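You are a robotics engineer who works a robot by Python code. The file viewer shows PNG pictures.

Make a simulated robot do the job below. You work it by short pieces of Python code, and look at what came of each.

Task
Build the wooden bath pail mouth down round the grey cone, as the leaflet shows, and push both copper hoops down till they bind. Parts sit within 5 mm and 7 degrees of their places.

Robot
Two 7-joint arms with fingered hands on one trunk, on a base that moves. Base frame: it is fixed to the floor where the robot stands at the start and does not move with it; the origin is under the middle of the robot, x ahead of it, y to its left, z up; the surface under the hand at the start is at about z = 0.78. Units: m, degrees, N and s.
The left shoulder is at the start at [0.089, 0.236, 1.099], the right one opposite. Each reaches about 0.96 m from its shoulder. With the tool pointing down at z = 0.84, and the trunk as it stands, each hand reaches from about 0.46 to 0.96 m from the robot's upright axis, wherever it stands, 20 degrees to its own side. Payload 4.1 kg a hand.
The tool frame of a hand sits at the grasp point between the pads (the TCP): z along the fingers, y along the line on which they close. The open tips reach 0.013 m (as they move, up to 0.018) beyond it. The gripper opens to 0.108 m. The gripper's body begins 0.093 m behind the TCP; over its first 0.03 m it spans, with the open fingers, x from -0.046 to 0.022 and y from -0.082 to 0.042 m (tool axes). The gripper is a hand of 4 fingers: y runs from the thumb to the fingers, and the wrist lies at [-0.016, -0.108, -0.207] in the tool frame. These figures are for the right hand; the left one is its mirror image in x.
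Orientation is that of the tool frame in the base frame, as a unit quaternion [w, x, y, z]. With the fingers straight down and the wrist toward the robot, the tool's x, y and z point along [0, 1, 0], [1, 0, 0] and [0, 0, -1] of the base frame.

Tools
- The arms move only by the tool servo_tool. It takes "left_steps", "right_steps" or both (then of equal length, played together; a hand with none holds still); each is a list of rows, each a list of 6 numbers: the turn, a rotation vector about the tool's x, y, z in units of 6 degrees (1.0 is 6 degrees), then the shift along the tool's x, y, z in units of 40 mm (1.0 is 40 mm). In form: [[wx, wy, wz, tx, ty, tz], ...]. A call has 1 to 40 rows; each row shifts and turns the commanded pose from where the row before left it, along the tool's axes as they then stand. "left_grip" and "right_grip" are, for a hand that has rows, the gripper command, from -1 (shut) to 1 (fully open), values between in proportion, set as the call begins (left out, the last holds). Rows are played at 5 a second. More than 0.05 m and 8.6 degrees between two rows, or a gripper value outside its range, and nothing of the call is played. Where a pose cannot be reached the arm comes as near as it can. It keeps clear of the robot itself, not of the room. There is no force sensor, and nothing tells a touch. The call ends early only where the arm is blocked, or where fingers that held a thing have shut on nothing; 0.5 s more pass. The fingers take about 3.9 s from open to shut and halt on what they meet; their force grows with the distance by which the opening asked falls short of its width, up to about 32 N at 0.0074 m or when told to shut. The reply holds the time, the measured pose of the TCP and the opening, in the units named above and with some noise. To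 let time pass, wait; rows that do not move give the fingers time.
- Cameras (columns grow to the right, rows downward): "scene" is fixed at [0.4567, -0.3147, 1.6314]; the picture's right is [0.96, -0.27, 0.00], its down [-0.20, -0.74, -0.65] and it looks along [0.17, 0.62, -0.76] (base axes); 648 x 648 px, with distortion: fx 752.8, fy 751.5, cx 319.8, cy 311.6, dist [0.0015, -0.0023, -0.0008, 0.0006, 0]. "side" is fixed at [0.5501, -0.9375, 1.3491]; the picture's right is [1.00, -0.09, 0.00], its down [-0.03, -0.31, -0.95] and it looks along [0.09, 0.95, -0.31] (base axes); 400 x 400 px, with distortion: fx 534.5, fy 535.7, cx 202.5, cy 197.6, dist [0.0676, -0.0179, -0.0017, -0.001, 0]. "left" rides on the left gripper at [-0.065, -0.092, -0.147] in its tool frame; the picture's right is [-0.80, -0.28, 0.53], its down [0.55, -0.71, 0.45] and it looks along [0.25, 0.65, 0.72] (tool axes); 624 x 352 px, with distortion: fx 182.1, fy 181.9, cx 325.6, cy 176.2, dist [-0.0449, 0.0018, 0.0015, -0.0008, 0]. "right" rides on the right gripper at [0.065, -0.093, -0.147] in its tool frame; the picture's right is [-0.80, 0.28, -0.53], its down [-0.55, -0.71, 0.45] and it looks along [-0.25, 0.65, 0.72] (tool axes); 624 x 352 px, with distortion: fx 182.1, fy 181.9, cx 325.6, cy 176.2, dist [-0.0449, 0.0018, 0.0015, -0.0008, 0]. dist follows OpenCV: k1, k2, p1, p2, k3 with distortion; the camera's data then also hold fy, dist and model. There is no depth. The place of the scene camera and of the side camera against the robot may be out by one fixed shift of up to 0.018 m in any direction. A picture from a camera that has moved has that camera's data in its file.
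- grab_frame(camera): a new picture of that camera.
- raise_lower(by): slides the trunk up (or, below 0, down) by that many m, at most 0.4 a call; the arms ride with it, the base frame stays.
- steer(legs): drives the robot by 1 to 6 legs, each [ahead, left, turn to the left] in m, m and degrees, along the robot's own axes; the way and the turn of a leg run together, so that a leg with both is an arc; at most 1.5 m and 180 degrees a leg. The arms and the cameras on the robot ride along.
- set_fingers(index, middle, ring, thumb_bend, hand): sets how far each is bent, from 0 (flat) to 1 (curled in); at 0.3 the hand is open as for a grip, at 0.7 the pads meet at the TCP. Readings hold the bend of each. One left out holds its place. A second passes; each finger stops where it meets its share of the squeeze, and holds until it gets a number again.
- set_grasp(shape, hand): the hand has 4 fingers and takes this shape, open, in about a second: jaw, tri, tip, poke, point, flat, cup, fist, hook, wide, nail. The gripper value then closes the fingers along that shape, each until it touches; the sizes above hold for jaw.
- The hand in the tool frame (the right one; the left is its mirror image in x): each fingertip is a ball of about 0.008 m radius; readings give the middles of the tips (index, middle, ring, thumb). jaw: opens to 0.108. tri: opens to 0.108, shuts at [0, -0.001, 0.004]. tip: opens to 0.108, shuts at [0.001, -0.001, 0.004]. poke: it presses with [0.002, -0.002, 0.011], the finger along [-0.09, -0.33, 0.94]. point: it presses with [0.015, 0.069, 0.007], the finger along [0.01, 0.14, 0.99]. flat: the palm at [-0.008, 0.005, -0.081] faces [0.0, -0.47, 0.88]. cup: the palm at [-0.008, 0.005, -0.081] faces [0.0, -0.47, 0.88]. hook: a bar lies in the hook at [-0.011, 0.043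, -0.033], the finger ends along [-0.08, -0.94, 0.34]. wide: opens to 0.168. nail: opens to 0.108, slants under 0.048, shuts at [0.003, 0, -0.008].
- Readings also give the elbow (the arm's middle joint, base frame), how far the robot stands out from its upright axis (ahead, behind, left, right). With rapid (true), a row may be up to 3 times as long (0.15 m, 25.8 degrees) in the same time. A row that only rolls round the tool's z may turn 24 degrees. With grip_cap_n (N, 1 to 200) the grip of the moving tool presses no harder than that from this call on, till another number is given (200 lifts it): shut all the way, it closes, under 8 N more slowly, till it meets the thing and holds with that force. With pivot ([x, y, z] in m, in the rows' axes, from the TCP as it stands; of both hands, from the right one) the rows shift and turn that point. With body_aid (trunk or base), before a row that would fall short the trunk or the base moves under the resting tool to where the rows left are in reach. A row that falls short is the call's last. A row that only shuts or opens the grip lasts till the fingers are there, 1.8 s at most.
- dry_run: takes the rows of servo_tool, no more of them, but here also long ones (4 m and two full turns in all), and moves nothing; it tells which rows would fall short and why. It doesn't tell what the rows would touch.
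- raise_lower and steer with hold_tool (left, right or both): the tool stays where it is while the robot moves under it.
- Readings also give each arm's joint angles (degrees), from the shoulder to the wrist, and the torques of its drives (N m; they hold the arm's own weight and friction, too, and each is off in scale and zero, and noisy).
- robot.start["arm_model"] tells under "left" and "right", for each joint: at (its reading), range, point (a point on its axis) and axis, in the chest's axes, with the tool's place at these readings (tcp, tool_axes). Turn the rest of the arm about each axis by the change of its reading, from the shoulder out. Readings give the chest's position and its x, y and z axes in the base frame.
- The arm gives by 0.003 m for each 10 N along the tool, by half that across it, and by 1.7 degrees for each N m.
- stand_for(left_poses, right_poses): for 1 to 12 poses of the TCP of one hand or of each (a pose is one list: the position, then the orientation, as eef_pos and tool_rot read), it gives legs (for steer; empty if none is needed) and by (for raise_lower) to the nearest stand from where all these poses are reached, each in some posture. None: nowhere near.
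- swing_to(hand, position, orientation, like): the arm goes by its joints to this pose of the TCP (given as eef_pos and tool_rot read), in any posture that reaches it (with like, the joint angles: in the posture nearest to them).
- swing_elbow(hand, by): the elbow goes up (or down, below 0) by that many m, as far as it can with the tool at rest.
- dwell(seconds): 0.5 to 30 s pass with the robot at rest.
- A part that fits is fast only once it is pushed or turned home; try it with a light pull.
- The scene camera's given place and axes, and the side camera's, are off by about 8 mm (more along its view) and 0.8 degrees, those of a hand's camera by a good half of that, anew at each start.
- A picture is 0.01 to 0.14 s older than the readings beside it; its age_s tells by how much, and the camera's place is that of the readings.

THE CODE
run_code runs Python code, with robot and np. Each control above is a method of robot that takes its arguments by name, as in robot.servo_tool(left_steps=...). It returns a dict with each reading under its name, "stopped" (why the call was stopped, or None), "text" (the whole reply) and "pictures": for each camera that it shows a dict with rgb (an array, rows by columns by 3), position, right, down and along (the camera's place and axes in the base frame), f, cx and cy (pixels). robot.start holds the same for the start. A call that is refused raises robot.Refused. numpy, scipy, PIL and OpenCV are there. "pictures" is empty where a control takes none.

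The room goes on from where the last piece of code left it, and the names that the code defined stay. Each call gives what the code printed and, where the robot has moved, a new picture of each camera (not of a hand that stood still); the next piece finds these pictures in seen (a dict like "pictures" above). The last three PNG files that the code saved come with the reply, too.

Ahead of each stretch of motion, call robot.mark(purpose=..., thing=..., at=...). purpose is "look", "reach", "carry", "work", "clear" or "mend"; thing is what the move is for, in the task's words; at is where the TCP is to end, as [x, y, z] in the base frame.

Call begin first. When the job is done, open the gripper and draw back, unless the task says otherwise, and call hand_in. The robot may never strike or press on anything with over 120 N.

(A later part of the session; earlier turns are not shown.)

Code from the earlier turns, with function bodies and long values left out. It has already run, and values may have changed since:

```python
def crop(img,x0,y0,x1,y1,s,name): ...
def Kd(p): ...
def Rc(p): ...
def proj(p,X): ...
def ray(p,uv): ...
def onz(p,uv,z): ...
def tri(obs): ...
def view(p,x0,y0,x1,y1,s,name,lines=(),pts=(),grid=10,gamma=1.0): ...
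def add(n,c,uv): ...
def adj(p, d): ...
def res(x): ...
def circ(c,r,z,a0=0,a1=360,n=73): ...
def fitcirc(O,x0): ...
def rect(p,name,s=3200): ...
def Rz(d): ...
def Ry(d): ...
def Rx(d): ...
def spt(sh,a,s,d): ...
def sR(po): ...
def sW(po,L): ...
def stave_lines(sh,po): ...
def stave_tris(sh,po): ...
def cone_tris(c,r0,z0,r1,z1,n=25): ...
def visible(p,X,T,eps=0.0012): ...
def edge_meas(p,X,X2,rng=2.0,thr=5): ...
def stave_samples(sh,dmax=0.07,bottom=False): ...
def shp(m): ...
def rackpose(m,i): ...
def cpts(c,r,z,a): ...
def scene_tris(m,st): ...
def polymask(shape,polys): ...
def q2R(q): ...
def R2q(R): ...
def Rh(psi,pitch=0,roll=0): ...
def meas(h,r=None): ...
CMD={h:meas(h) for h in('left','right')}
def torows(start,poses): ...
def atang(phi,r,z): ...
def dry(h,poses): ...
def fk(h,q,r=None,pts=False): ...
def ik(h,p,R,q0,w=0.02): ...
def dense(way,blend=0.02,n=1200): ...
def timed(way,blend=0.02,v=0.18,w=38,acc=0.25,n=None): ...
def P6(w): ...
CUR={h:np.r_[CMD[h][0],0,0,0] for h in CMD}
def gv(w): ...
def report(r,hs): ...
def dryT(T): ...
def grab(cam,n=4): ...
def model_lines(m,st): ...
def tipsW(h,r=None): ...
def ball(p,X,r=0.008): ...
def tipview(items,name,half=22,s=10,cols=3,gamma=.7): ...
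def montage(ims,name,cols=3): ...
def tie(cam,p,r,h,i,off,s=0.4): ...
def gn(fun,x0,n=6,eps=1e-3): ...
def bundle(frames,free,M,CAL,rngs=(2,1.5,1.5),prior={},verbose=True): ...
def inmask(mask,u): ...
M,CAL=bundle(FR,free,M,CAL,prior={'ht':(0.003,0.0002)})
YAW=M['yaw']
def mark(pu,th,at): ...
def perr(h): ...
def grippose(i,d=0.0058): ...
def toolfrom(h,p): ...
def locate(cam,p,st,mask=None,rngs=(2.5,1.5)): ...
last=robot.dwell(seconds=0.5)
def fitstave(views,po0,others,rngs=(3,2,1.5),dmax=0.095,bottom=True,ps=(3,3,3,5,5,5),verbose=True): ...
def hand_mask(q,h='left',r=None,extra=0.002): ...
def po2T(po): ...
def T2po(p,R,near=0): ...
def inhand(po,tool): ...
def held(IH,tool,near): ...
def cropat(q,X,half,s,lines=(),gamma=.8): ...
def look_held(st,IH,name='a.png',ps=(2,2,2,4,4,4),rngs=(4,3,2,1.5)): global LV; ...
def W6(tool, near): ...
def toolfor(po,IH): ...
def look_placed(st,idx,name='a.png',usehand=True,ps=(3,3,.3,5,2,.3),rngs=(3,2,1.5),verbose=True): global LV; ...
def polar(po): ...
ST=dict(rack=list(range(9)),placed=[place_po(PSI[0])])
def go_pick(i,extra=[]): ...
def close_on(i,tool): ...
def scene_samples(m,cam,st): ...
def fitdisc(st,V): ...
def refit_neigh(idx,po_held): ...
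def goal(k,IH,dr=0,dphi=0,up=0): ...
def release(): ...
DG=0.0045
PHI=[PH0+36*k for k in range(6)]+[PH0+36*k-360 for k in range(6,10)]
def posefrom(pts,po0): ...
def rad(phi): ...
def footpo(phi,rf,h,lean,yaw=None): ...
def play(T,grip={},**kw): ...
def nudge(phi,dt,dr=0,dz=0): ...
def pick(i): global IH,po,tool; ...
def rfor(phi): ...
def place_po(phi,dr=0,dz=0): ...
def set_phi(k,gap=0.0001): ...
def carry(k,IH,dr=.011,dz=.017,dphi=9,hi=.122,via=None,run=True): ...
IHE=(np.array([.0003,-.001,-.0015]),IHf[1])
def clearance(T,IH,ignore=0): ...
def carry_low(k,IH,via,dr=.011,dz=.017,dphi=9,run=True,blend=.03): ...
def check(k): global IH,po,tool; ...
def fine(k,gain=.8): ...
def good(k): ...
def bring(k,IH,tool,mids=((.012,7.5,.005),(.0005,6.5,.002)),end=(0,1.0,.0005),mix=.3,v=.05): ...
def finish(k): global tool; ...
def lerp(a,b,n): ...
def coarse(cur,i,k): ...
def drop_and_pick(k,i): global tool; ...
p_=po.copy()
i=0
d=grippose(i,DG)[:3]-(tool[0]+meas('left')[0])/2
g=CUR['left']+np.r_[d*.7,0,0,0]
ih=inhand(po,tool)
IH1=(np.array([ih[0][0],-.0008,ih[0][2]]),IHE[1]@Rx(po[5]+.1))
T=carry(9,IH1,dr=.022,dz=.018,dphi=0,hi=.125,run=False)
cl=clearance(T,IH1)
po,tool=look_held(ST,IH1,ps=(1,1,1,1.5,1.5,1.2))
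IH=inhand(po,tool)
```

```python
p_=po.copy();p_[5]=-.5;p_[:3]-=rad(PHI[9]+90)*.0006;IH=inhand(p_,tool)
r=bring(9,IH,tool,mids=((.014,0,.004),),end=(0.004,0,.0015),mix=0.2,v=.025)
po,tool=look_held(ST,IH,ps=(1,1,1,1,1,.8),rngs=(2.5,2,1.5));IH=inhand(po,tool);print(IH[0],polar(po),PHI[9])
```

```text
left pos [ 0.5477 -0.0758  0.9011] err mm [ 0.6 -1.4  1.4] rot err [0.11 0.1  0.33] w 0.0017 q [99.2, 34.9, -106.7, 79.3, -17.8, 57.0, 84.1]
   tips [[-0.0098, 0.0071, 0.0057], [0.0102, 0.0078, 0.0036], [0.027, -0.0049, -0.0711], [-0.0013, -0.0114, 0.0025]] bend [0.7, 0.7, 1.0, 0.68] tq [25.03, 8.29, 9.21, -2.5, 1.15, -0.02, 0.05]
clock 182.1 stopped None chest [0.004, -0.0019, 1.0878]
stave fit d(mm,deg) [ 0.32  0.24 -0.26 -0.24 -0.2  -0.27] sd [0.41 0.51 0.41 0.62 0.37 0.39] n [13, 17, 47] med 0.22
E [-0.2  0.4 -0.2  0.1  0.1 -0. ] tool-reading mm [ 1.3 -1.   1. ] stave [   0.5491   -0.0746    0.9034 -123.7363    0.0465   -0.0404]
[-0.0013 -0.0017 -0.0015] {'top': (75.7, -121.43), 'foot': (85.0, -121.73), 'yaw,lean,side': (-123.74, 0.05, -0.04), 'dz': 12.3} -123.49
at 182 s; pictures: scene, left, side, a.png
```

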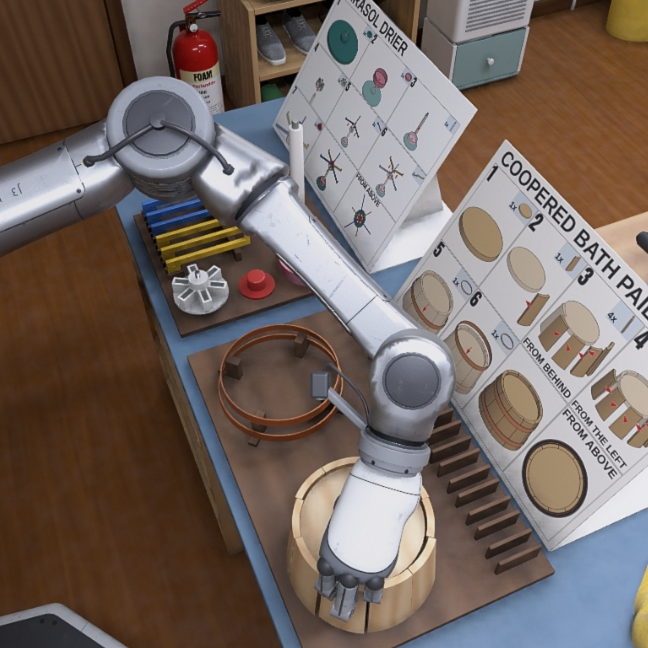

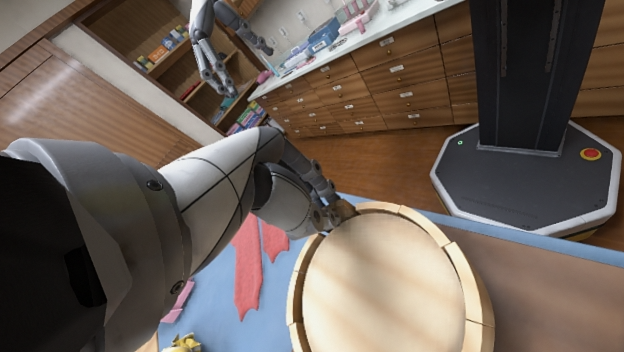

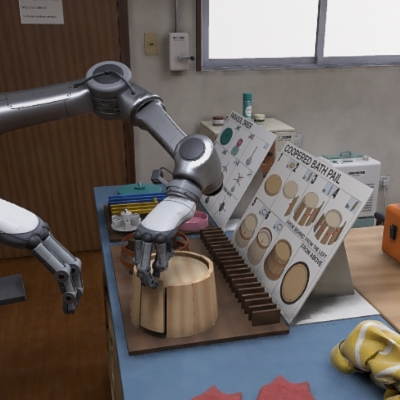

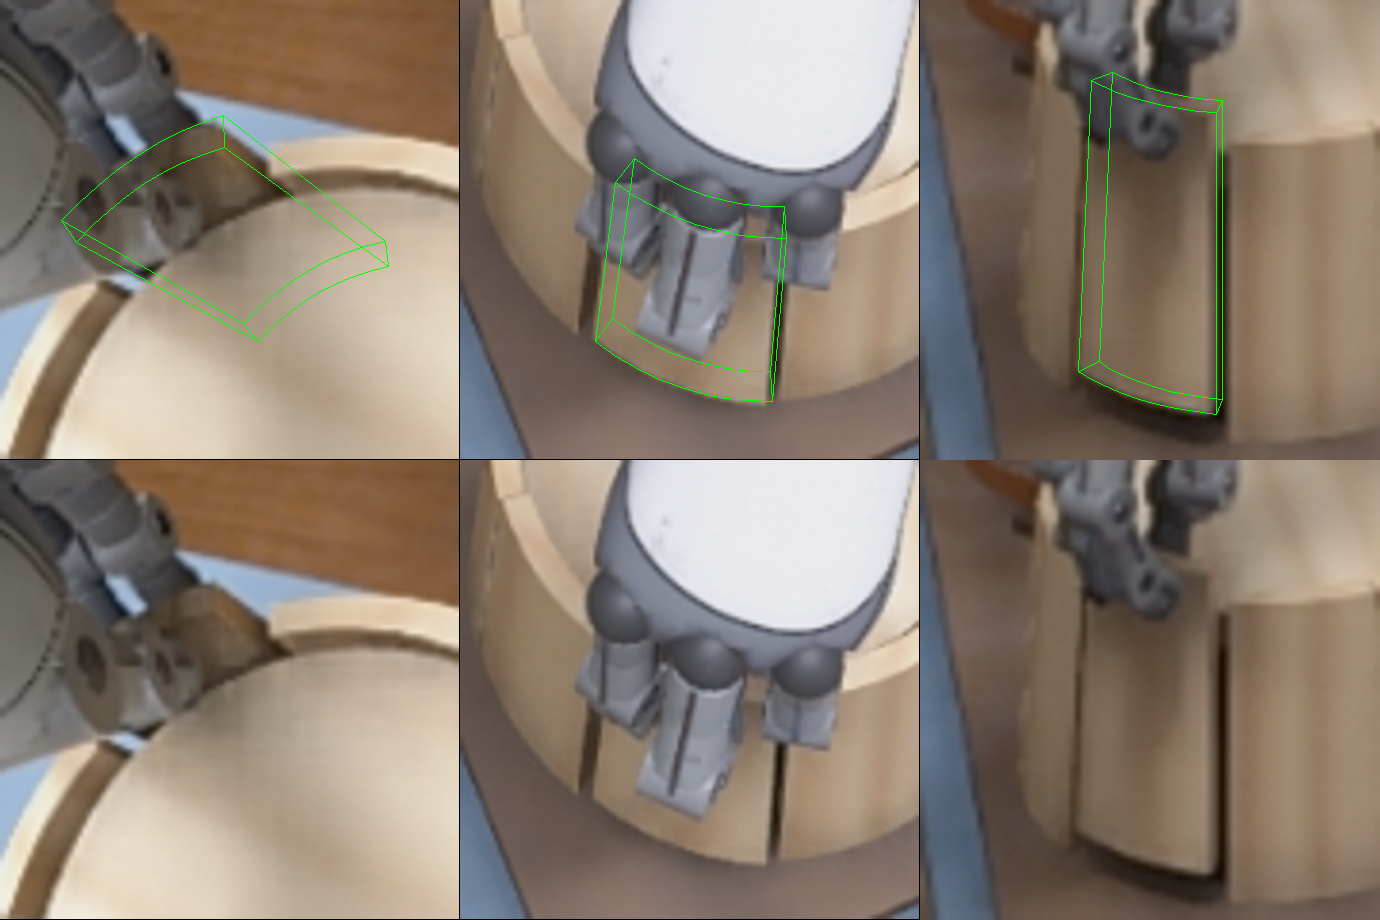

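```python
import inspect
print(CUR, CMD)
print(meas('left'))
print(po)
```

```text
{'left': array([   0.5471,   -0.0744,    0.8997, -125.3355,   -7.4673,    0.2064]), 'right': array([ 0.39, -0.34,  1.02,  0.  ,  0.  ,  0.  ])} {'left': (array([ 0.5471, -0.0744,  0.8997]), array([[ 0.816 , -0.5735, -0.0722],
       [-0.578 , -0.8089, -0.1081],
       [ 0.0036,  0.13  , -0.9915]])), 'right': (array([ 0.39, -0.34,  1.02]), array([[ 0.,  1.,  0.],
       [ 1.,  0.,  0.],
       [ 0.,  0., -1.]]))}
(array([ 0.5477, -0.0758,  0.9011]), array([[ 0.8194, -0.5686, -0.0733],
       [-0.5733, -0.8124, -0.1066],
       [ 0.001 ,  0.1294, -0.9916]]))
[   0.5491   -0.0746    0.9034 -123.7363    0.0465   -0.0404]
at 182 s; pictures: none, as the robot has not moved
```

```python
print(polar(po),PHI[9],rfor(PHI[9]))
```

```text
{'top': (75.7, -121.43), 'foot': (85.0, -121.73), 'yaw,lean,side': (-123.74, 0.05, -0.04), 'dz': 12.3} -123.49 0.0722
at 182 s; pictures: none, as the robot has not moved
```

```python
mark('carry','stave',goal(9,IH,-0.0005,0.5,0))
r=bring(9,IH,tool,mids=(),end=(-0.0005,0.5,0),mix=0); check(9)
```

```text
left pos [ 0.5474 -0.0726  0.9007] err mm [-0.1 -2.6  2.6] rot err [ 0.33  0.2  -0.06] w 0.0013 q [99.1, 35.6, -106.8, 80.0, -18.0, 56.6, 84.4]
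   tips [[-0.0098, 0.0071, 0.0057], [0.0095, 0.0074, 0.0042], [0.027, -0.0049, -0.0711], [-0.0013, -0.0114, 0.0025]] bend [0.7, 0.7, 1.0, 0.68] tq [25.8, 7.58, 9.35, -2.82, 1.23, 0.15, 0.08]
clock 183.2 stopped None chest [0.004, -0.0019, 1.0878]
stave fit d(mm,deg) [-0.39  0.42  0.1  -0.88  0.45 -0.11] sd [0.31 0.41 0.37 0.53 0.3  0.26] n [18, 18, 50] med 0.38
E [-0.   0.8 -0.5  0.3  0.  -0. ] tool-reading mm [ 0.1 -0.2  0.5] stave [   0.5471   -0.0702    0.9026 -124.1821    0.5169   -0.2532]
[-0.0018 -0.0018 -0.0016] {'top': (73.0, -124.53), 'foot': (81.5, -124.8), 'yaw,lean,side': (-124.18, 0.52, -0.25), 'dz': 11.5} aim -123.49 72.2 tcp over ZREL 0.0009
at 183 s; pictures: scene, left, side, a.png
```

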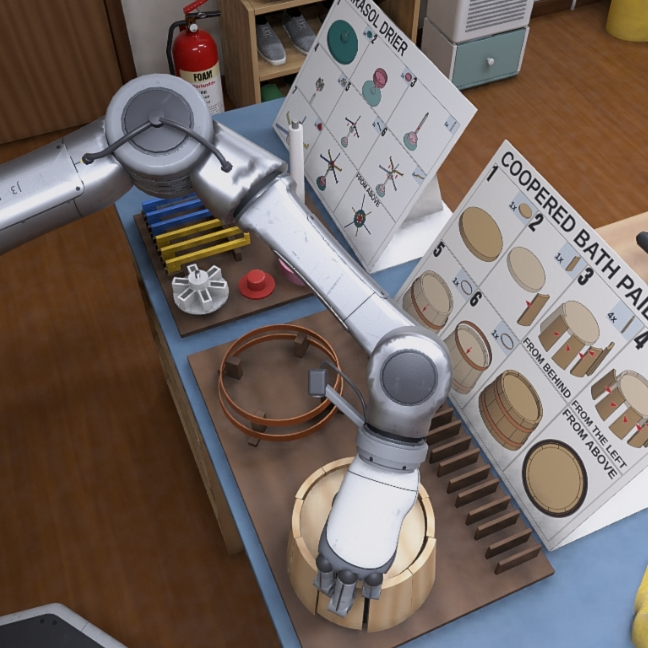

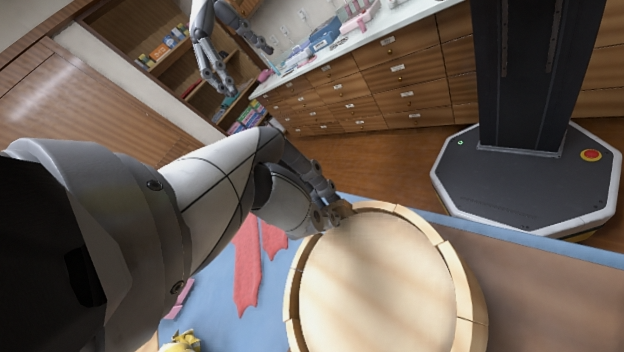

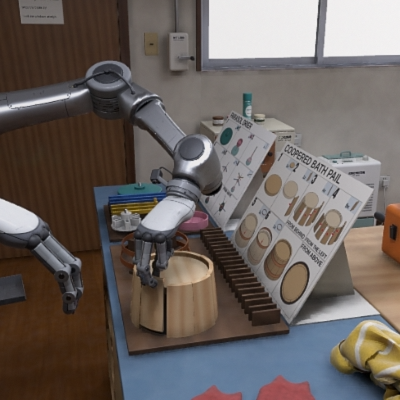

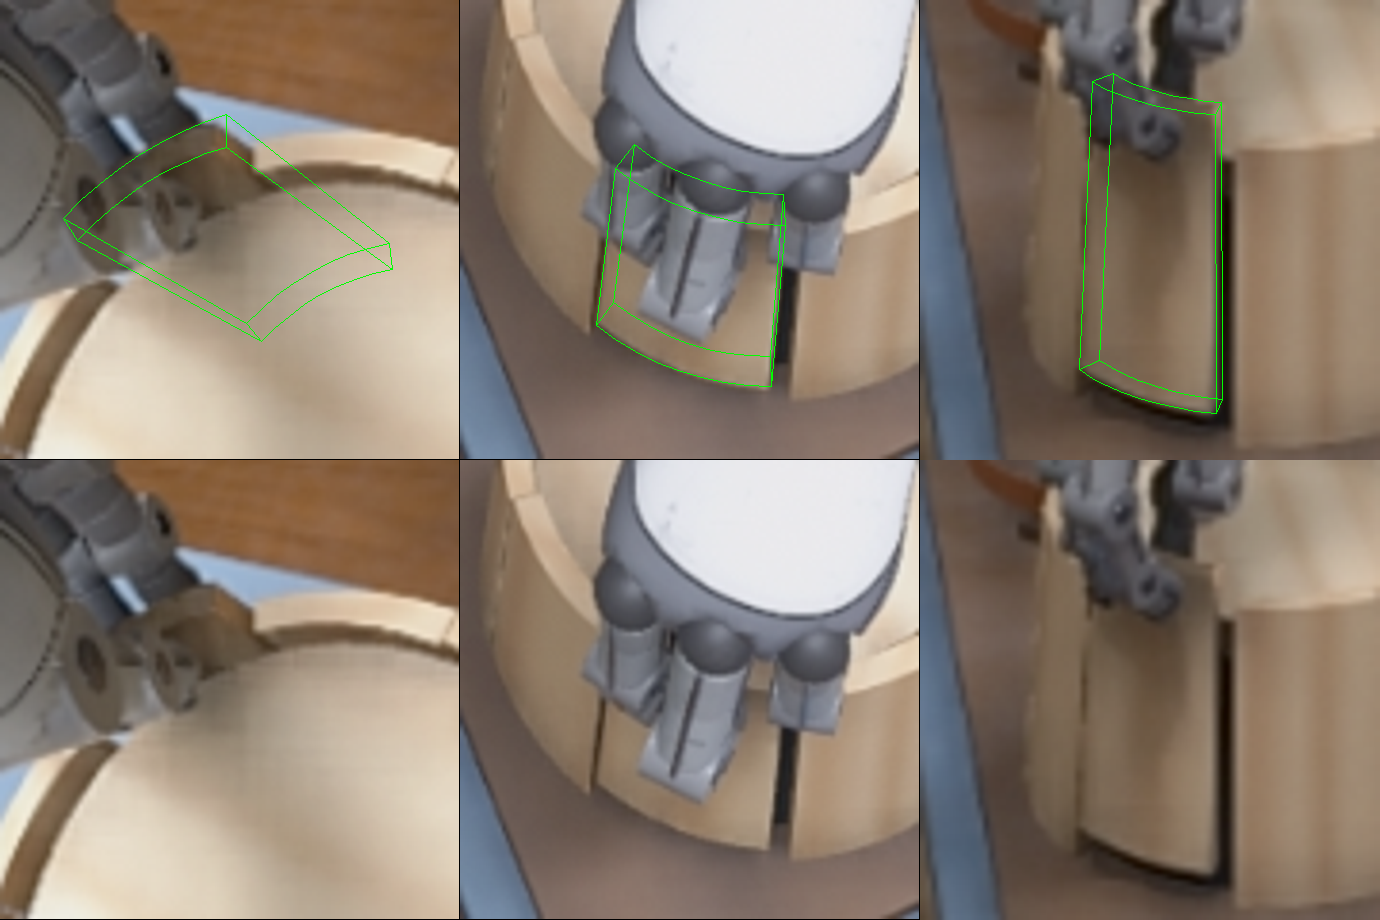

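```python
drop_and_pick(9,None)
```

```text
left pos [ 0.5457 -0.0729  0.9205] err mm [-1.8 -2.9  0.4] rot err [0.3  0.1  0.05] w 0.0169 q [100.7, 36.3, -106.2, 80.4, -17.6, 57.7, 85.6]
   tips [[-0.0084, 0.016, 0.0051], [0.01, 0.0163, 0.0048], [0.0266, -0.008, -0.0596], [0.0011, -0.0186, 0.0028]] bend [0.63, 0.63, 0.95, 0.64] tq [25.1, 8.09, 9.2, -2.67, 1.22, 0.14, 0.09]
clock 185.7 stopped None chest [0.0039, -0.0019, 1.0878]
stave fit d(mm,deg) [-1.44 -1.82  0.06 -0.2  -0.12  0.09] sd [0.13 0.32 0.21 0.4  0.15 0.26] n [49, 50, 38] med 0.22
stave fit d(mm,deg) [-1.87  3.6   0.07  0.19  0.01 -0.02] sd [0.26 0.3  0.21 0.73 0.24 0.23] n [17, 56, 18] med 0.19
0 {'top': (71.9, -85.13), 'foot': (81.3, -85.03), 'yaw,lean,side': (-84.66, -0.0, 0.04), 'dz': 0.0}
1 {'top': (72.7, -49.56), 'foot': (82.4, -49.78), 'yaw,lean,side': (-52.27, -0.16, 0.08), 'dz': 0.1}
2 {'top': (70.7, -13.8), 'foot': (80.2, -13.83), 'yaw,lean,side': (-13.93, -0.05, -0.01), 'dz': 0.1}
3 {'top': (72.5, 21.89), 'foot': (82.7, 21.71), 'yaw,lean,side': (20.84, -0.44, -0.04), 'dz': -0.2}
4 {'top': (71.9, 57.65), 'foot': (81.5, 57.4), 'yaw,lean,side': (55.13, -0.11, 0.04), 'dz': -0.1}
5 {'top': (72.4, 92.98), 'foot': (81.8, 92.73), 'yaw,lean,side': (91.02, 0.01, -0.02), 'dz': 0.2}
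6 {'top': (74.2, -232.23), 'foot': (83.1, -232.48), 'yaw,lean,side': (-234.49, 0.25, -0.01), 'dz': 0.1}
7 {'top': (73.4, -196.27), 'foot': (83.3, -196.36), 'yaw,lean,side': (-197.01, -0.31, 0.0), 'dz': -0.0}
8 {'top': (74.6, -160.87), 'foot': (84.2, -160.88), 'yaw,lean,side': (-161.82, -0.12, 0.09), 'dz': 0.1}
9 {'top': (71.2, -127.41), 'foot': (80.6, -127.03), 'yaw,lean,side': (-123.99, 0.01, -0.02), 'dz': 0.1}
at 186 s; pictures: scene, left, side, b.png
```

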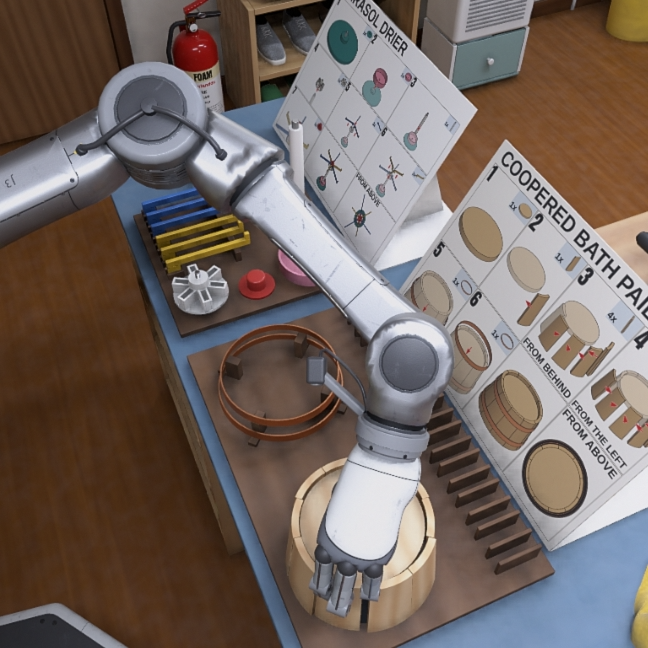

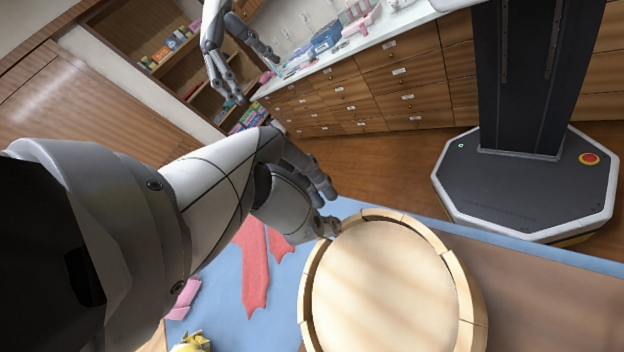

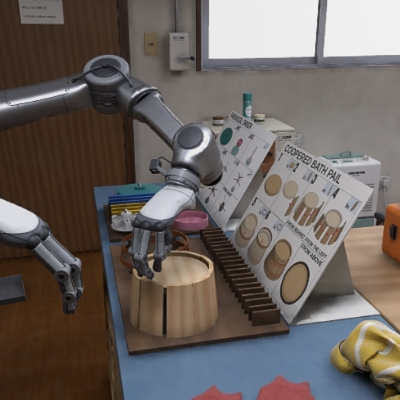

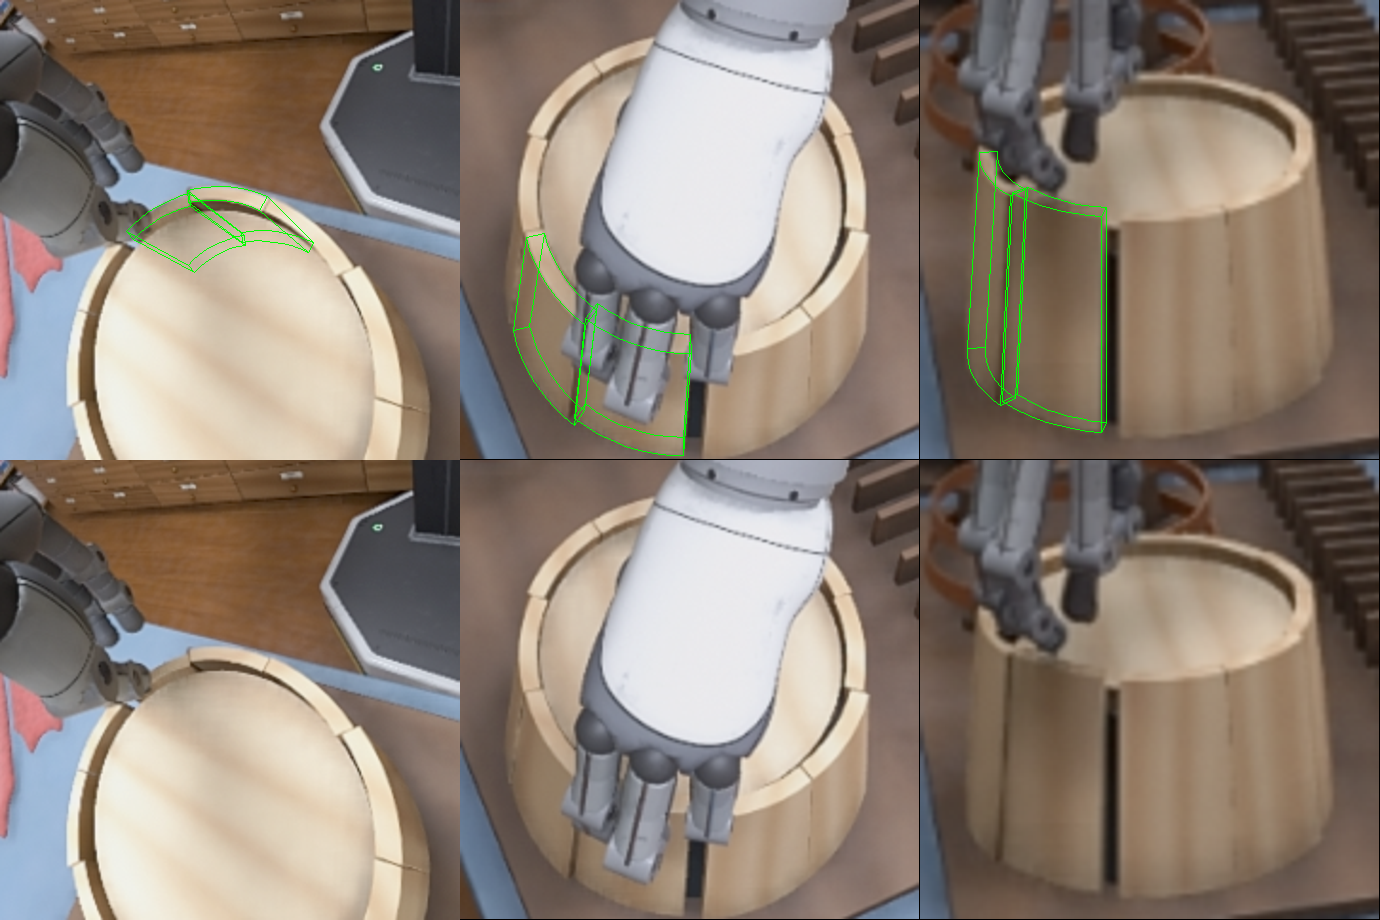

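```python
print(M)
qs=adj(grab('scene',8),CAL['scene'])
view(qs,205,310,365,460,8,'a.png')
view(qs,390,250,640,530,4.5,'b.png')
```

```text
{'yaw': np.float64(7.859013382186526), 'zb': np.float64(0.7910602361155686), 'sx': np.float64(0.7555635683760492), 'sy': np.float64(-0.05000745083772472), 'pitch': np.float64(0.045021168477924686), 'rm': np.float64(0.06553873933343003), 't': np.float64(0.008134346959566247), 'k': np.float64(0.09401918050369394), 'H': np.float64(0.10001865239008505), 'al': np.float64(19.365195598621437), 'lean': np.float64(-0.3041139858103648), 'cx': np.float64(0.5885237047344705), 'cy': np.float64(-0.01002947902292963), 'rd': np.float64(0.06736758176117746), 'zd': np.float64(0.8822422012982434), 'td': np.float64(0.012103811313598396), 'rc0': np.float64(0.07552037820682175), 'rc1': np.float64(0.06834452942421783), 'hx': np.float64(0.5535419623316489), 'hy': np.float64(0.24291979439466033), 'r1': np.float64(0.07803740779022171), 'z1': np.float64(0.83547510627161), 'r2': np.float64(0.0833874833667586), 'z2': np.float64(0.8075002897022924), 'hh': np.float64(0.007147061450775714), 'ht': np.float64(0.002990533260175333), 'bx': np.float64(0.5011703359962983), 'by': np.float64(-0.12956303859816265), 'bw': 0.2964, 'bl': np.float64(0.47162097135503417)}
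at 186 s; pictures: a.png, b.png
```

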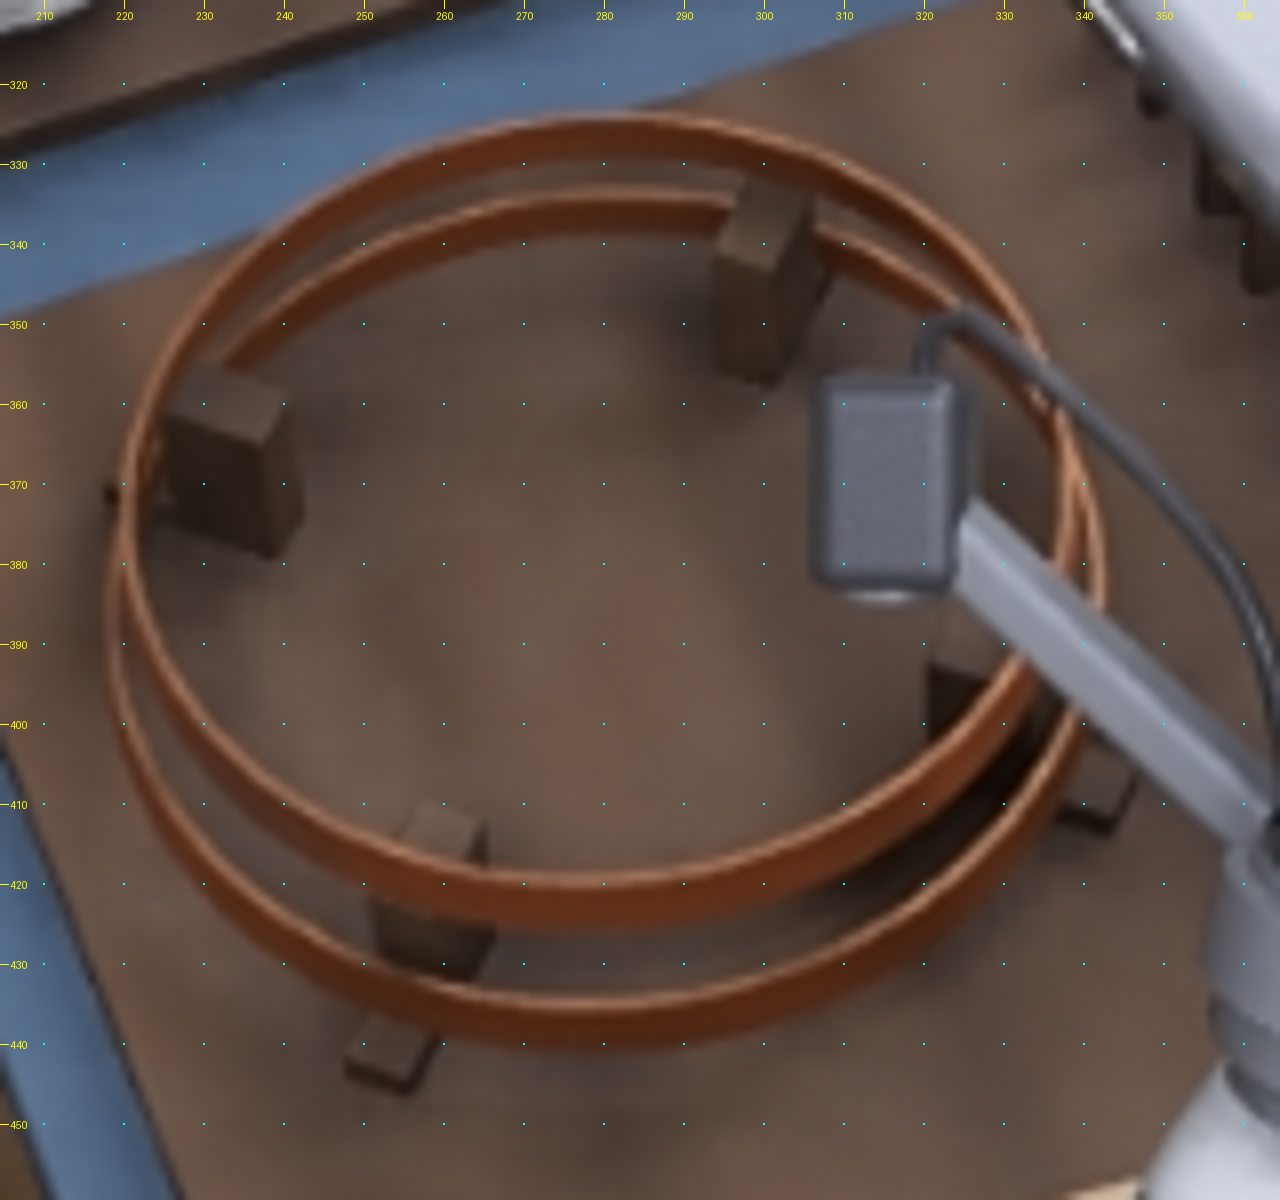

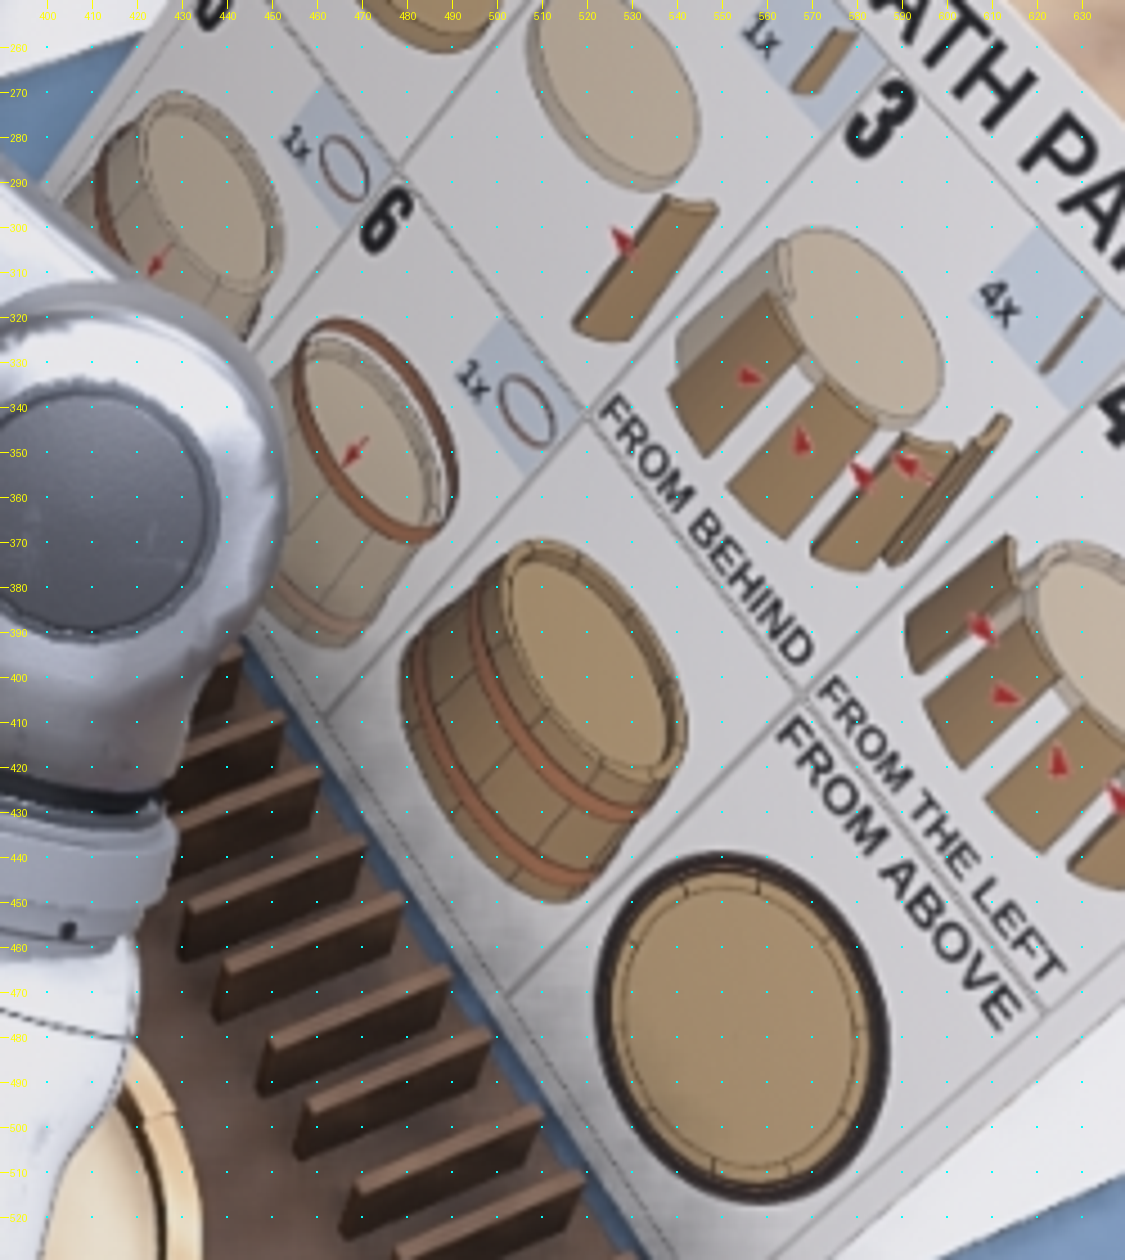

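```python
HC=np.array([M['hx'],M['hy']]);PC=np.array([M['cx'],M['cy']]);ZB=M['zb']
SG={'left':1,'right':-1}
def side(h,c,z,d,psi=YAW,roll=25,pitch=0):
    return np.r_[np.r_[c,z]+SG[h]*d*rad(psi+90),psi,pitch,-SG[h]*roll]
def track(h,way,n=14,q=None,pr=True):
    q=np.array(last[h+'_joint angles'] if q is None else q,float)
    for a,b in zip(way[:-1],way[1:]):
        emax=0
        for t in np.linspace(0,1,n)[1:]:
            q,e=ik(h,*P6(a+t*(b-a)),q,w=.05);emax=max(e,emax)
        J=fk(h,q,pts=True)
        if pr: print(h,b.round(3),q.round(0),'e',round(emax,1),'elbow',J[3].round(2),'wrist',J[5].round(2))
    return q
for psi,roll in((YAW,25),(25,25),(YAW,35)):
    print(psi,roll)
    for h in SG:
        way=[CUR[h],side(h,HC,.95,.10,psi,roll),side(h,HC,.804,.08,psi,roll),side(h,HC,.92,.08,psi,roll),side(h,PC,.92,.08,psi,roll),side(h,PC,.81,.08,psi,roll)]
        track(h,way)
        print(robot.dry_run(**{h+'_steps':torows(CMD[h],[P6(w) for w in way[1:]])})['text'][:300])
```

```text
7.859013382186526 25
left [  0.54    0.342   0.95    7.859   0.    -25.   ] [ 121.  102. -147.  114.  -36.   13.  172.] e 31.5 elbow [0.15 0.59 1.24] wrist [0.43 0.47 1.11]
left [  0.543   0.322   0.804   7.859   0.    -25.   ] [  85.   92. -127.  124.   -6.  -19.  140.] e 29.2 elbow [0.22 0.58 1.19] wrist [0.42 0.41 0.98]
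left [  0.543   0.322   0.92    7.859   0.    -25.   ] [ 105.  101. -127.  136.   42.  -27.  100.] e 0.0 elbow [0.16 0.59 1.23] wrist [0.42 0.41 1.1 ]
left [  0.578   0.069   0.92    7.859   0.    -25.   ] [  98.   64. -107.  135.   35.  -54.  134.] e 0.0 elbow [0.37 0.47 1.22] wrist [0.46 0.16 1.1 ]
left [  0.578   0.069   0.81    7.859   0.    -25.   ] [  79.   58. -103.  129.   19.  -57.  135.] e 0.0 elbow [0.39 0.47 1.11] wrist [0.46 0.16 0.99]
left hand would fall short: row 1, 2, 3, 4 (row 1: joint 3, 7 at its end (1 is at the shoulder); short by 0.066 m and 22.0 degrees; another posture of the arm reaches the last pose; with body_aid the robot looks for a place from which the rows are in reach)
left fingertips at the last pose, as now b
right [ 0.567  0.144  0.95   7.859  0.    25.   ] [  83.   30.  -60.  100. -123.   73.  -93.] e 0.1 elbow [ 0.47 -0.3   1.09] wrist [0.47 0.03 1.13]
right [ 0.564  0.164  0.804  7.859  0.    25.   ] [  75.   25.  -71.   97. -137.   63.  -86.] e 0.0 elbow [ 0.46 -0.28  1.02] wrist [0.47 0.05 0.98]
right [ 0.564  0.164  0.92   7.859  0.    25.   ] [  86.   29.  -67.   98. -124.   67.  -87.] e 0.0 elbow [ 0.47 -0.29  1.11] wrist [0.47 0.05 1.1 ]
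right [ 0.599 -0.089  0.92   7.859  0.    25.   ] [  75.   64.  -67.  109. -107.   50. -112.] e 0.0 elbow [ 0.37 -0.51  1.12] wrist [ 0.51 -0.21  1.1 ]
right [ 0.599 -0.089  0.81   7.859  0.    25.   ] [  66.   60.  -71.  107. -120.   43. -108.] e 0.0 elbow [ 0.37 -0.5   1.06] wrist [ 0.51 -0.21  0.99]
right hand would fall short: row 2 (row 2: the arm would meet the other arm; short by 0.072 m and 0.0 degrees; another posture of the arm reaches the last pose; with body_aid the robot looks for a place from which the rows are in reach)
right fingertips at the last pose, as now bent (base frame): [[
25 25
left [  0.511   0.334   0.95   25.      0.    -25.   ] [ 128.  106. -147.  144.   38.  -43.  116.] e 54.5 elbow [0.12 0.59 1.23] wrist [0.37 0.38 1.13]
left [  0.52    0.315   0.804  25.      0.    -25.   ] [  81.   91. -125.  135.   -1.  -43.  147.] e 2.0 elbow [0.22 0.59 1.18] wrist [0.38 0.36 0.98]
left [  0.52    0.315   0.92   25.      0.    -25.   ] [ 111.  101. -136.  144.   26.  -44.  128.] e 0.2 elbow [0.16 0.59 1.23] wrist [0.38 0.36 1.1 ]
left [  0.555   0.062   0.92   25.      0.    -25.   ] [ 117.   53. -126.  140.   35.  -62.  166.] e 4.0 elbow [0.39 0.38 1.3 ] wrist [0.41 0.11 1.1 ]
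left [  0.555   0.062   0.81   25.      0.    -25.   ] [  87.   51. -112.  135.   22.  -76.  158.] e 0.0 elbow [0.43 0.42 1.13] wrist [0.41 0.11 0.99]
left hand would fall short: row 1, 4 (row 1: joint 3, 4 at its end (1 is at the shoulder); short by 0.037 m and 14.0 degrees; another posture of the arm reaches the last pose; with body_aid the robot looks for a place from which the rows are in reach)
left fingertips at the last pose, as now bent (b
right [ 0.596  0.152  0.95  25.     0.    25.   ] [  80.   30.  -57.   88. -110.   62. -123.] e 0.0 elbow [ 0.47 -0.3   1.07] wrist [0.54 0.01 1.13]
right [ 0.587  0.17   0.804 25.     0.    25.   ] [  71.   25.  -67.   85. -121.   50. -120.] e 0.0 elbow [ 0.46 -0.29  1.  ] wrist [0.53 0.03 0.98]
right [ 0.587  0.17   0.92  25.     0.    25.   ] [  82.   28.  -64.   88. -111.   56. -119.] e 0.0 elbow [ 0.47 -0.29  1.08] wrist [0.53 0.03 1.1 ]
right [ 0.622 -0.083  0.92  25.     0.    25.   ] [  68.   59.  -59.   96.  -89.   51. -149.] e 0.0 elbow [ 0.38 -0.49  1.07] wrist [ 0.57 -0.22  1.1 ]
right [ 0.622 -0.083  0.81  25.     0.    25.   ] [  60.   55.  -63.   93.  -95.   42. -152.] e 0.0 elbow [ 0.37 -0.49  1.02] wrist [ 0.57 -0.22  0.99]
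right hand would fall short: row 1, 2, 3, 4, 5 (row 1: the arm would meet the other arm; short by 0.068 m and 4.0 degrees; another posture of the arm reaches the last pose; with body_aid the robot looks for a place from which the rows are in reach)
right fingertips at the last pose, as now bent (bas
7.859013382186526 35
left [  0.54    0.342   0.95    7.859   0.    -35.   ] [ 120.  104. -147.  116.  -30.   11.  172.] e 11.1 elbow [0.13 0.59 1.23] wrist [0.42 0.47 1.1 ]
left [  0.543   0.322   0.804   7.859   0.    -35.   ] [  60.   94. -100.  117.  -24.   -7.  159.] e 8.3 elbow [0.19 0.6  1.15] wrist [0.42 0.44 0.96]
left [  0.543   0.322   0.92    7.859   0.    -35.   ] [ 109.  102. -138.  131.   30.  -12.  113.] e 0.1 elbow [0.15 0.59 1.23] wrist [0.42 0.44 1.08]
left [  0.578   0.069   0.92    7.859   0.    -35.   ] [  94.   67. -108.  135.   22.  -45.  144.] e 0.1 elbow [0.36 0.49 1.2 ] wrist [0.45 0.19 1.08]
left [  0.578   0.069   0.81    7.859   0.    -35.   ] [  72.   61. -101.  128.    8.  -48.  142.] e 0.0 elbow [0.37 0.49 1.08] wrist [0.45 0.19 0.97]
left hand would fall short: row 1 (row 1: joint 3, 7 at its end (1 is at the shoulder); short by 0.024 m and 9.0 degrees; another posture of the arm reaches the last pose; with body_aid the robot looks for a place from which the rows are in reach)
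left fingertips at the last pose, as now bent (base 
right [ 0.567  0.144  0.95   7.859  0.    35.   ] [  77.   33.  -56.  103. -125.   66.  -90.] e 0.0 elbow [ 0.46 -0.33  1.06] wrist [ 0.48 -0.    1.11]
right [ 0.564  0.164  0.804  7.859  0.    35.   ] [  67.   27.  -66.   99. -140.   56.  -86.] e 0.0 elbow [ 0.45 -0.31  0.98] wrist [0.48 0.02 0.96]
right [ 0.564  0.164  0.92   7.859  0.    35.   ] [  78.   31.  -62.  102. -128.   62.  -86.] e 0.0 elbow [ 0.47 -0.31  1.06] wrist [0.48 0.02 1.08]
right [ 0.599 -0.089  0.92   7.859  0.    35.   ] [  66.   66.  -60.  108. -103.   43. -116.] e 0.0 elbow [ 0.35 -0.52  1.09] wrist [ 0.51 -0.23  1.08]
right [ 0.599 -0.089  0.81   7.859  0.    35.   ] [  58.   61.  -65.  104. -113.   35. -115.] e 0.0 elbow [ 0.35 -0.52  1.03] wrist [ 0.51 -0.23  0.97]
every row is in reach
right fingertips at the last pose, as now bent (base frame): [[0.659, -0.071, 0.812], [0.662, -0.086, 0.801], [0.664, -0.103, 0.794], [0.54, -0.102, 0.804]]
at 186 s; pictures: scene, side
```

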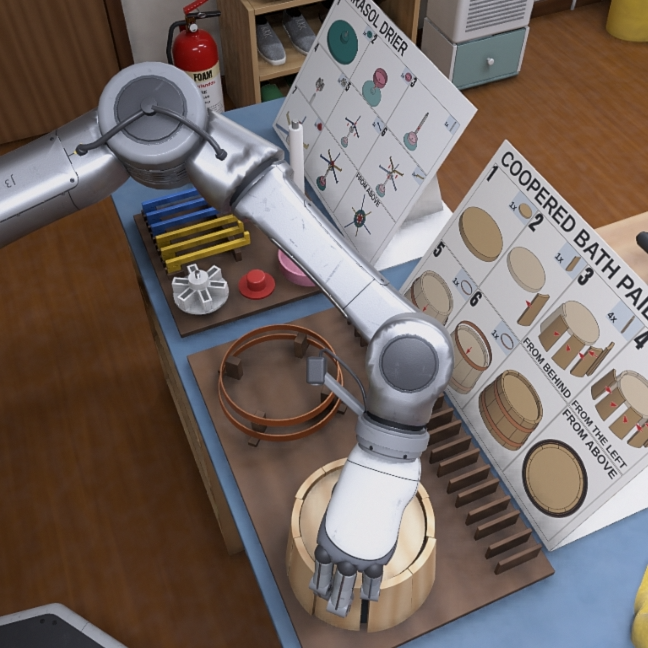

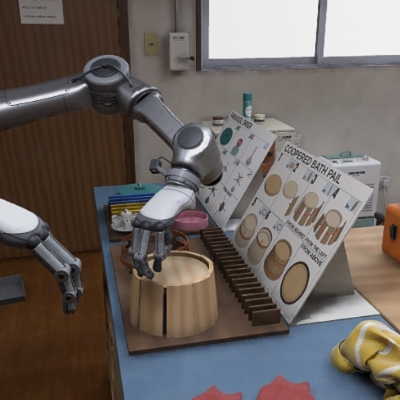

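```python
q0=np.array(last['left_joint angles'],float)
for seed in ([55,75,-45,120,85,-65,40],[55,80,-60,120,75,-55,55],[50,70,-25,120,90,-80,25]):
    tgt=side('left',HC,.93,.095,YAW-8,20)
    q1,e=ik('left',*P6(tgt),np.array(seed,float));print('target',q1.round(0),e)
    for t in np.linspace(0,1,11):
        q=q0+t*(q1-q0);p,R=fk('left',q);J=fk('left',q,pts=True);print('  ',W6((p,R),-60).round(3),'elbow',J[3].round(2),'wrist',J[5].round(2))
    h='left';psi=YAW-8;roll=20
    track(h,[tgt,side(h,HC,.804,.08,psi,roll),side(h,HC,.92,.08,psi,roll),side(h,PC,.92,.08,psi,roll),side(h,PC,.81,.08,psi,roll)],q=q1,n=8)
```

```text
target [ 34.  96. -37. 132.  71. -45.  65.] 0.02294878542541483
   [   0.543   -0.073    0.924 -124.539   -7.254    0.215] elbow [0.46 0.3  1.2 ] wrist [0.63 0.03 1.12]
   [   0.56    -0.087    0.957 -113.453  -21.992    3.57 ] elbow [0.45 0.35 1.17] wrist [0.63 0.07 1.11]
   [  0.591  -0.076   0.992 -99.538 -34.23    2.521] elbow [0.44 0.4  1.14] wrist [0.63 0.13 1.1 ]
   [  0.629  -0.042   1.02  -81.748 -42.728  -3.551] elbow [0.41 0.44 1.12] wrist [0.63 0.18 1.1 ]
   [  0.664   0.011   1.035 -61.025 -46.216 -13.468] elbow [0.38 0.48 1.1 ] wrist [0.61 0.23 1.09]
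   [  0.687   0.075   1.036 -41.219 -44.45  -23.231] elbow [0.35 0.52 1.09] wrist [0.6  0.28 1.09]
   [  0.695   0.142   1.024 -25.742 -38.682 -29.31 ] elbow [0.31 0.55 1.09] wrist [0.57 0.33 1.09]
   [  0.684   0.204   1.004 -15.013 -30.54  -31.151] elbow [0.27 0.57 1.09] wrist [0.54 0.37 1.09]
   [  0.656   0.259   0.98   -7.929 -21.103 -29.668] elbow [0.23 0.59 1.1 ] wrist [0.51 0.4  1.1 ]
   [  0.612   0.303   0.954  -3.297 -10.87  -25.77 ] elbow [0.19 0.6  1.12] wrist [0.48 0.42 1.11]
   [  0.554   0.338   0.93   -0.142   0.005 -20.   ] elbow [0.16 0.61 1.14] wrist [0.45 0.42 1.12]
left [  0.554   0.323   0.804  -0.141   0.    -20.   ] [ 23.  83. -42. 129.  47. -42.  71.] e 0.0 elbow [0.17 0.61 1.04] wrist [0.45 0.41 0.99]
left [  0.554   0.323   0.92   -0.141   0.    -20.   ] [ 34.  93. -37. 133.  67. -47.  68.] e 0.0 elbow [0.17 0.61 1.12] wrist [0.45 0.41 1.11]
left [  0.589   0.07    0.92   -0.141   0.    -20.   ] [ 59.  52. -54. 132.  46. -81.  93.] e 0.0 elbow [0.38 0.47 1.01] wrist [0.48 0.16 1.11]
left [  0.589   0.07    0.81   -0.141   0.    -20.   ] [ 48.  49. -61. 127.  30. -73.  92.] e 0.0 elbow [0.35 0.47 0.94] wrist [0.48 0.16 1.  ]
target [ 49.  99. -56. 133.  70. -39.  68.] 0.012218991448176978
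   [   0.543   -0.073    0.924 -124.539   -7.254    0.215] elbow [0.46 0.3  1.2 ] wrist [0.63 0.03 1.12]
   [   0.561   -0.08     0.955 -113.477  -20.128    3.181] elbow [0.45 0.35 1.18] wrist [0.63 0.08 1.11]
   [   0.59    -0.067    0.987 -100.215  -30.891    2.437] elbow [0.43 0.4  1.16] wrist [0.63 0.13 1.11]
   [  0.623  -0.034   1.013 -84.046 -38.559  -2.319] elbow [0.41 0.44 1.14] wrist [0.63 0.18 1.11]
   [  0.654   0.013   1.027 -65.571 -42.131 -10.236] elbow [0.38 0.48 1.13] wrist [0.61 0.23 1.1 ]
   [  0.676   0.071   1.03  -47.269 -41.232 -18.658] elbow [0.35 0.51 1.12] wrist [0.6  0.28 1.1 ]
   [  0.684   0.133   1.021 -31.799 -36.537 -24.769] elbow [0.31 0.54 1.12] wrist [0.57 0.32 1.1 ]
   [  0.676   0.194   1.003 -20.045 -29.248 -27.524] elbow [0.27 0.57 1.13] wrist [0.54 0.36 1.1 ]
   [  0.651   0.25    0.979 -11.463 -20.371 -27.253] elbow [0.23 0.59 1.14] wrist [0.51 0.39 1.11]
   [  0.61    0.298   0.954  -5.124 -10.517 -24.594] elbow [0.19 0.6  1.15] wrist [0.48 0.41 1.11]
   [  0.554   0.338   0.93   -0.143   0.003 -20.   ] elbow [0.16 0.6  1.17] wrist [0.45 0.42 1.12]
left [  0.554   0.323   0.804  -0.141   0.    -20.   ] [ 35.  88. -59. 128.  42. -35.  79.] e 0.0 elbow [0.18 0.61 1.09] wrist [0.45 0.41 0.99]
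left [  0.554   0.323   0.92   -0.141   0.    -20.   ] [ 48.  97. -55. 134.  65. -41.  71.] e 0.0 elbow [0.17 0.6  1.16] wrist [0.45 0.41 1.11]
left [  0.589   0.07    0.92   -0.141   0.    -20.   ] [ 65.  56. -62. 132.  46. -75.  98.] e 0.0 elbow [0.38 0.48 1.05] wrist [0.48 0.16 1.11]
left [  0.589   0.07    0.81   -0.141   0.    -20.   ] [ 54.  52. -69. 127.  30. -69.  98.] e 0.0 elbow [0.36 0.48 0.98] wrist [0.48 0.16 1.  ]
target [ 18.  71.  -5. 131.  69. -73.  55.] 0.014958894602932237
   [   0.543   -0.073    0.924 -124.539   -7.254    0.215] elbow [0.46 0.3  1.2 ] wrist [0.63 0.03 1.12]
   [   0.555   -0.118    0.963 -114.978  -24.563    6.369] elbow [0.46 0.34 1.16] wrist [0.63 0.05 1.11]
   [   0.59    -0.126    1.01  -101.424  -39.363    6.847] elbow [0.45 0.37 1.12] wrist [0.62 0.09 1.1 ]
   [  0.636  -0.098   1.047 -81.359 -49.806  -0.514] elbow [0.43 0.41 1.08] wrist [0.62 0.13 1.1 ]
   [  0.681  -0.044   1.066 -55.529 -53.472 -14.814] elbow [0.41 0.44 1.05] wrist [0.61 0.18 1.1 ]
   [  0.712   0.027   1.063 -31.958 -49.912 -27.959] elbow [0.38 0.48 1.02] wrist [0.6  0.23 1.09]
   [  0.723   0.103   1.044 -16.262 -41.818 -34.277] elbow [0.34 0.51 1.  ] wrist [0.58 0.28 1.09]
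   [  0.711   0.176   1.015  -7.254 -31.866 -34.864] elbow [0.3  0.53 0.98] wrist [0.55 0.33 1.09]
   [  0.676   0.24    0.983  -2.554 -21.37  -31.92 ] elbow [0.26 0.56 0.98] wrist [0.52 0.37 1.1 ]
   [  0.622   0.293   0.953  -0.543 -10.752 -26.763] elbow [0.22 0.58 0.98] wrist [0.48 0.4  1.11]
   [  0.554   0.338   0.93   -0.144   0.003 -20.   ] elbow [0.18 0.59 0.99] wrist [0.45 0.42 1.12]
left [  0.554   0.323   0.804  -0.141   0.    -20.   ] [ 10.  62. -15. 128.  51. -65.  52.] e 0.0 elbow [0.15 0.57 0.91] wrist [0.45 0.41 0.99]
left [  0.554   0.323   0.92   -0.141   0.    -20.   ] [ 19.  70.  -8. 132.  66. -73.  58.] e 0.0 elbow [0.18 0.59 0.98] wrist [0.45 0.41 1.11]
left [  0.589   0.07    0.92   -0.141   0.    -20.   ] [ 50.  42. -41. 131.  42. -92.  83.] e 0.0 elbow [0.37 0.43 0.94] wrist [0.48 0.16 1.11]
left [  0.589   0.07    0.81   -0.141   0.    -20.   ] [ 40.  41. -50. 126.  29. -81.  82.] e 0.0 elbow [0.33 0.44 0.88] wrist [0.48 0.16 1.  ]
at 186 s; pictures: none, as the robot has not moved
```

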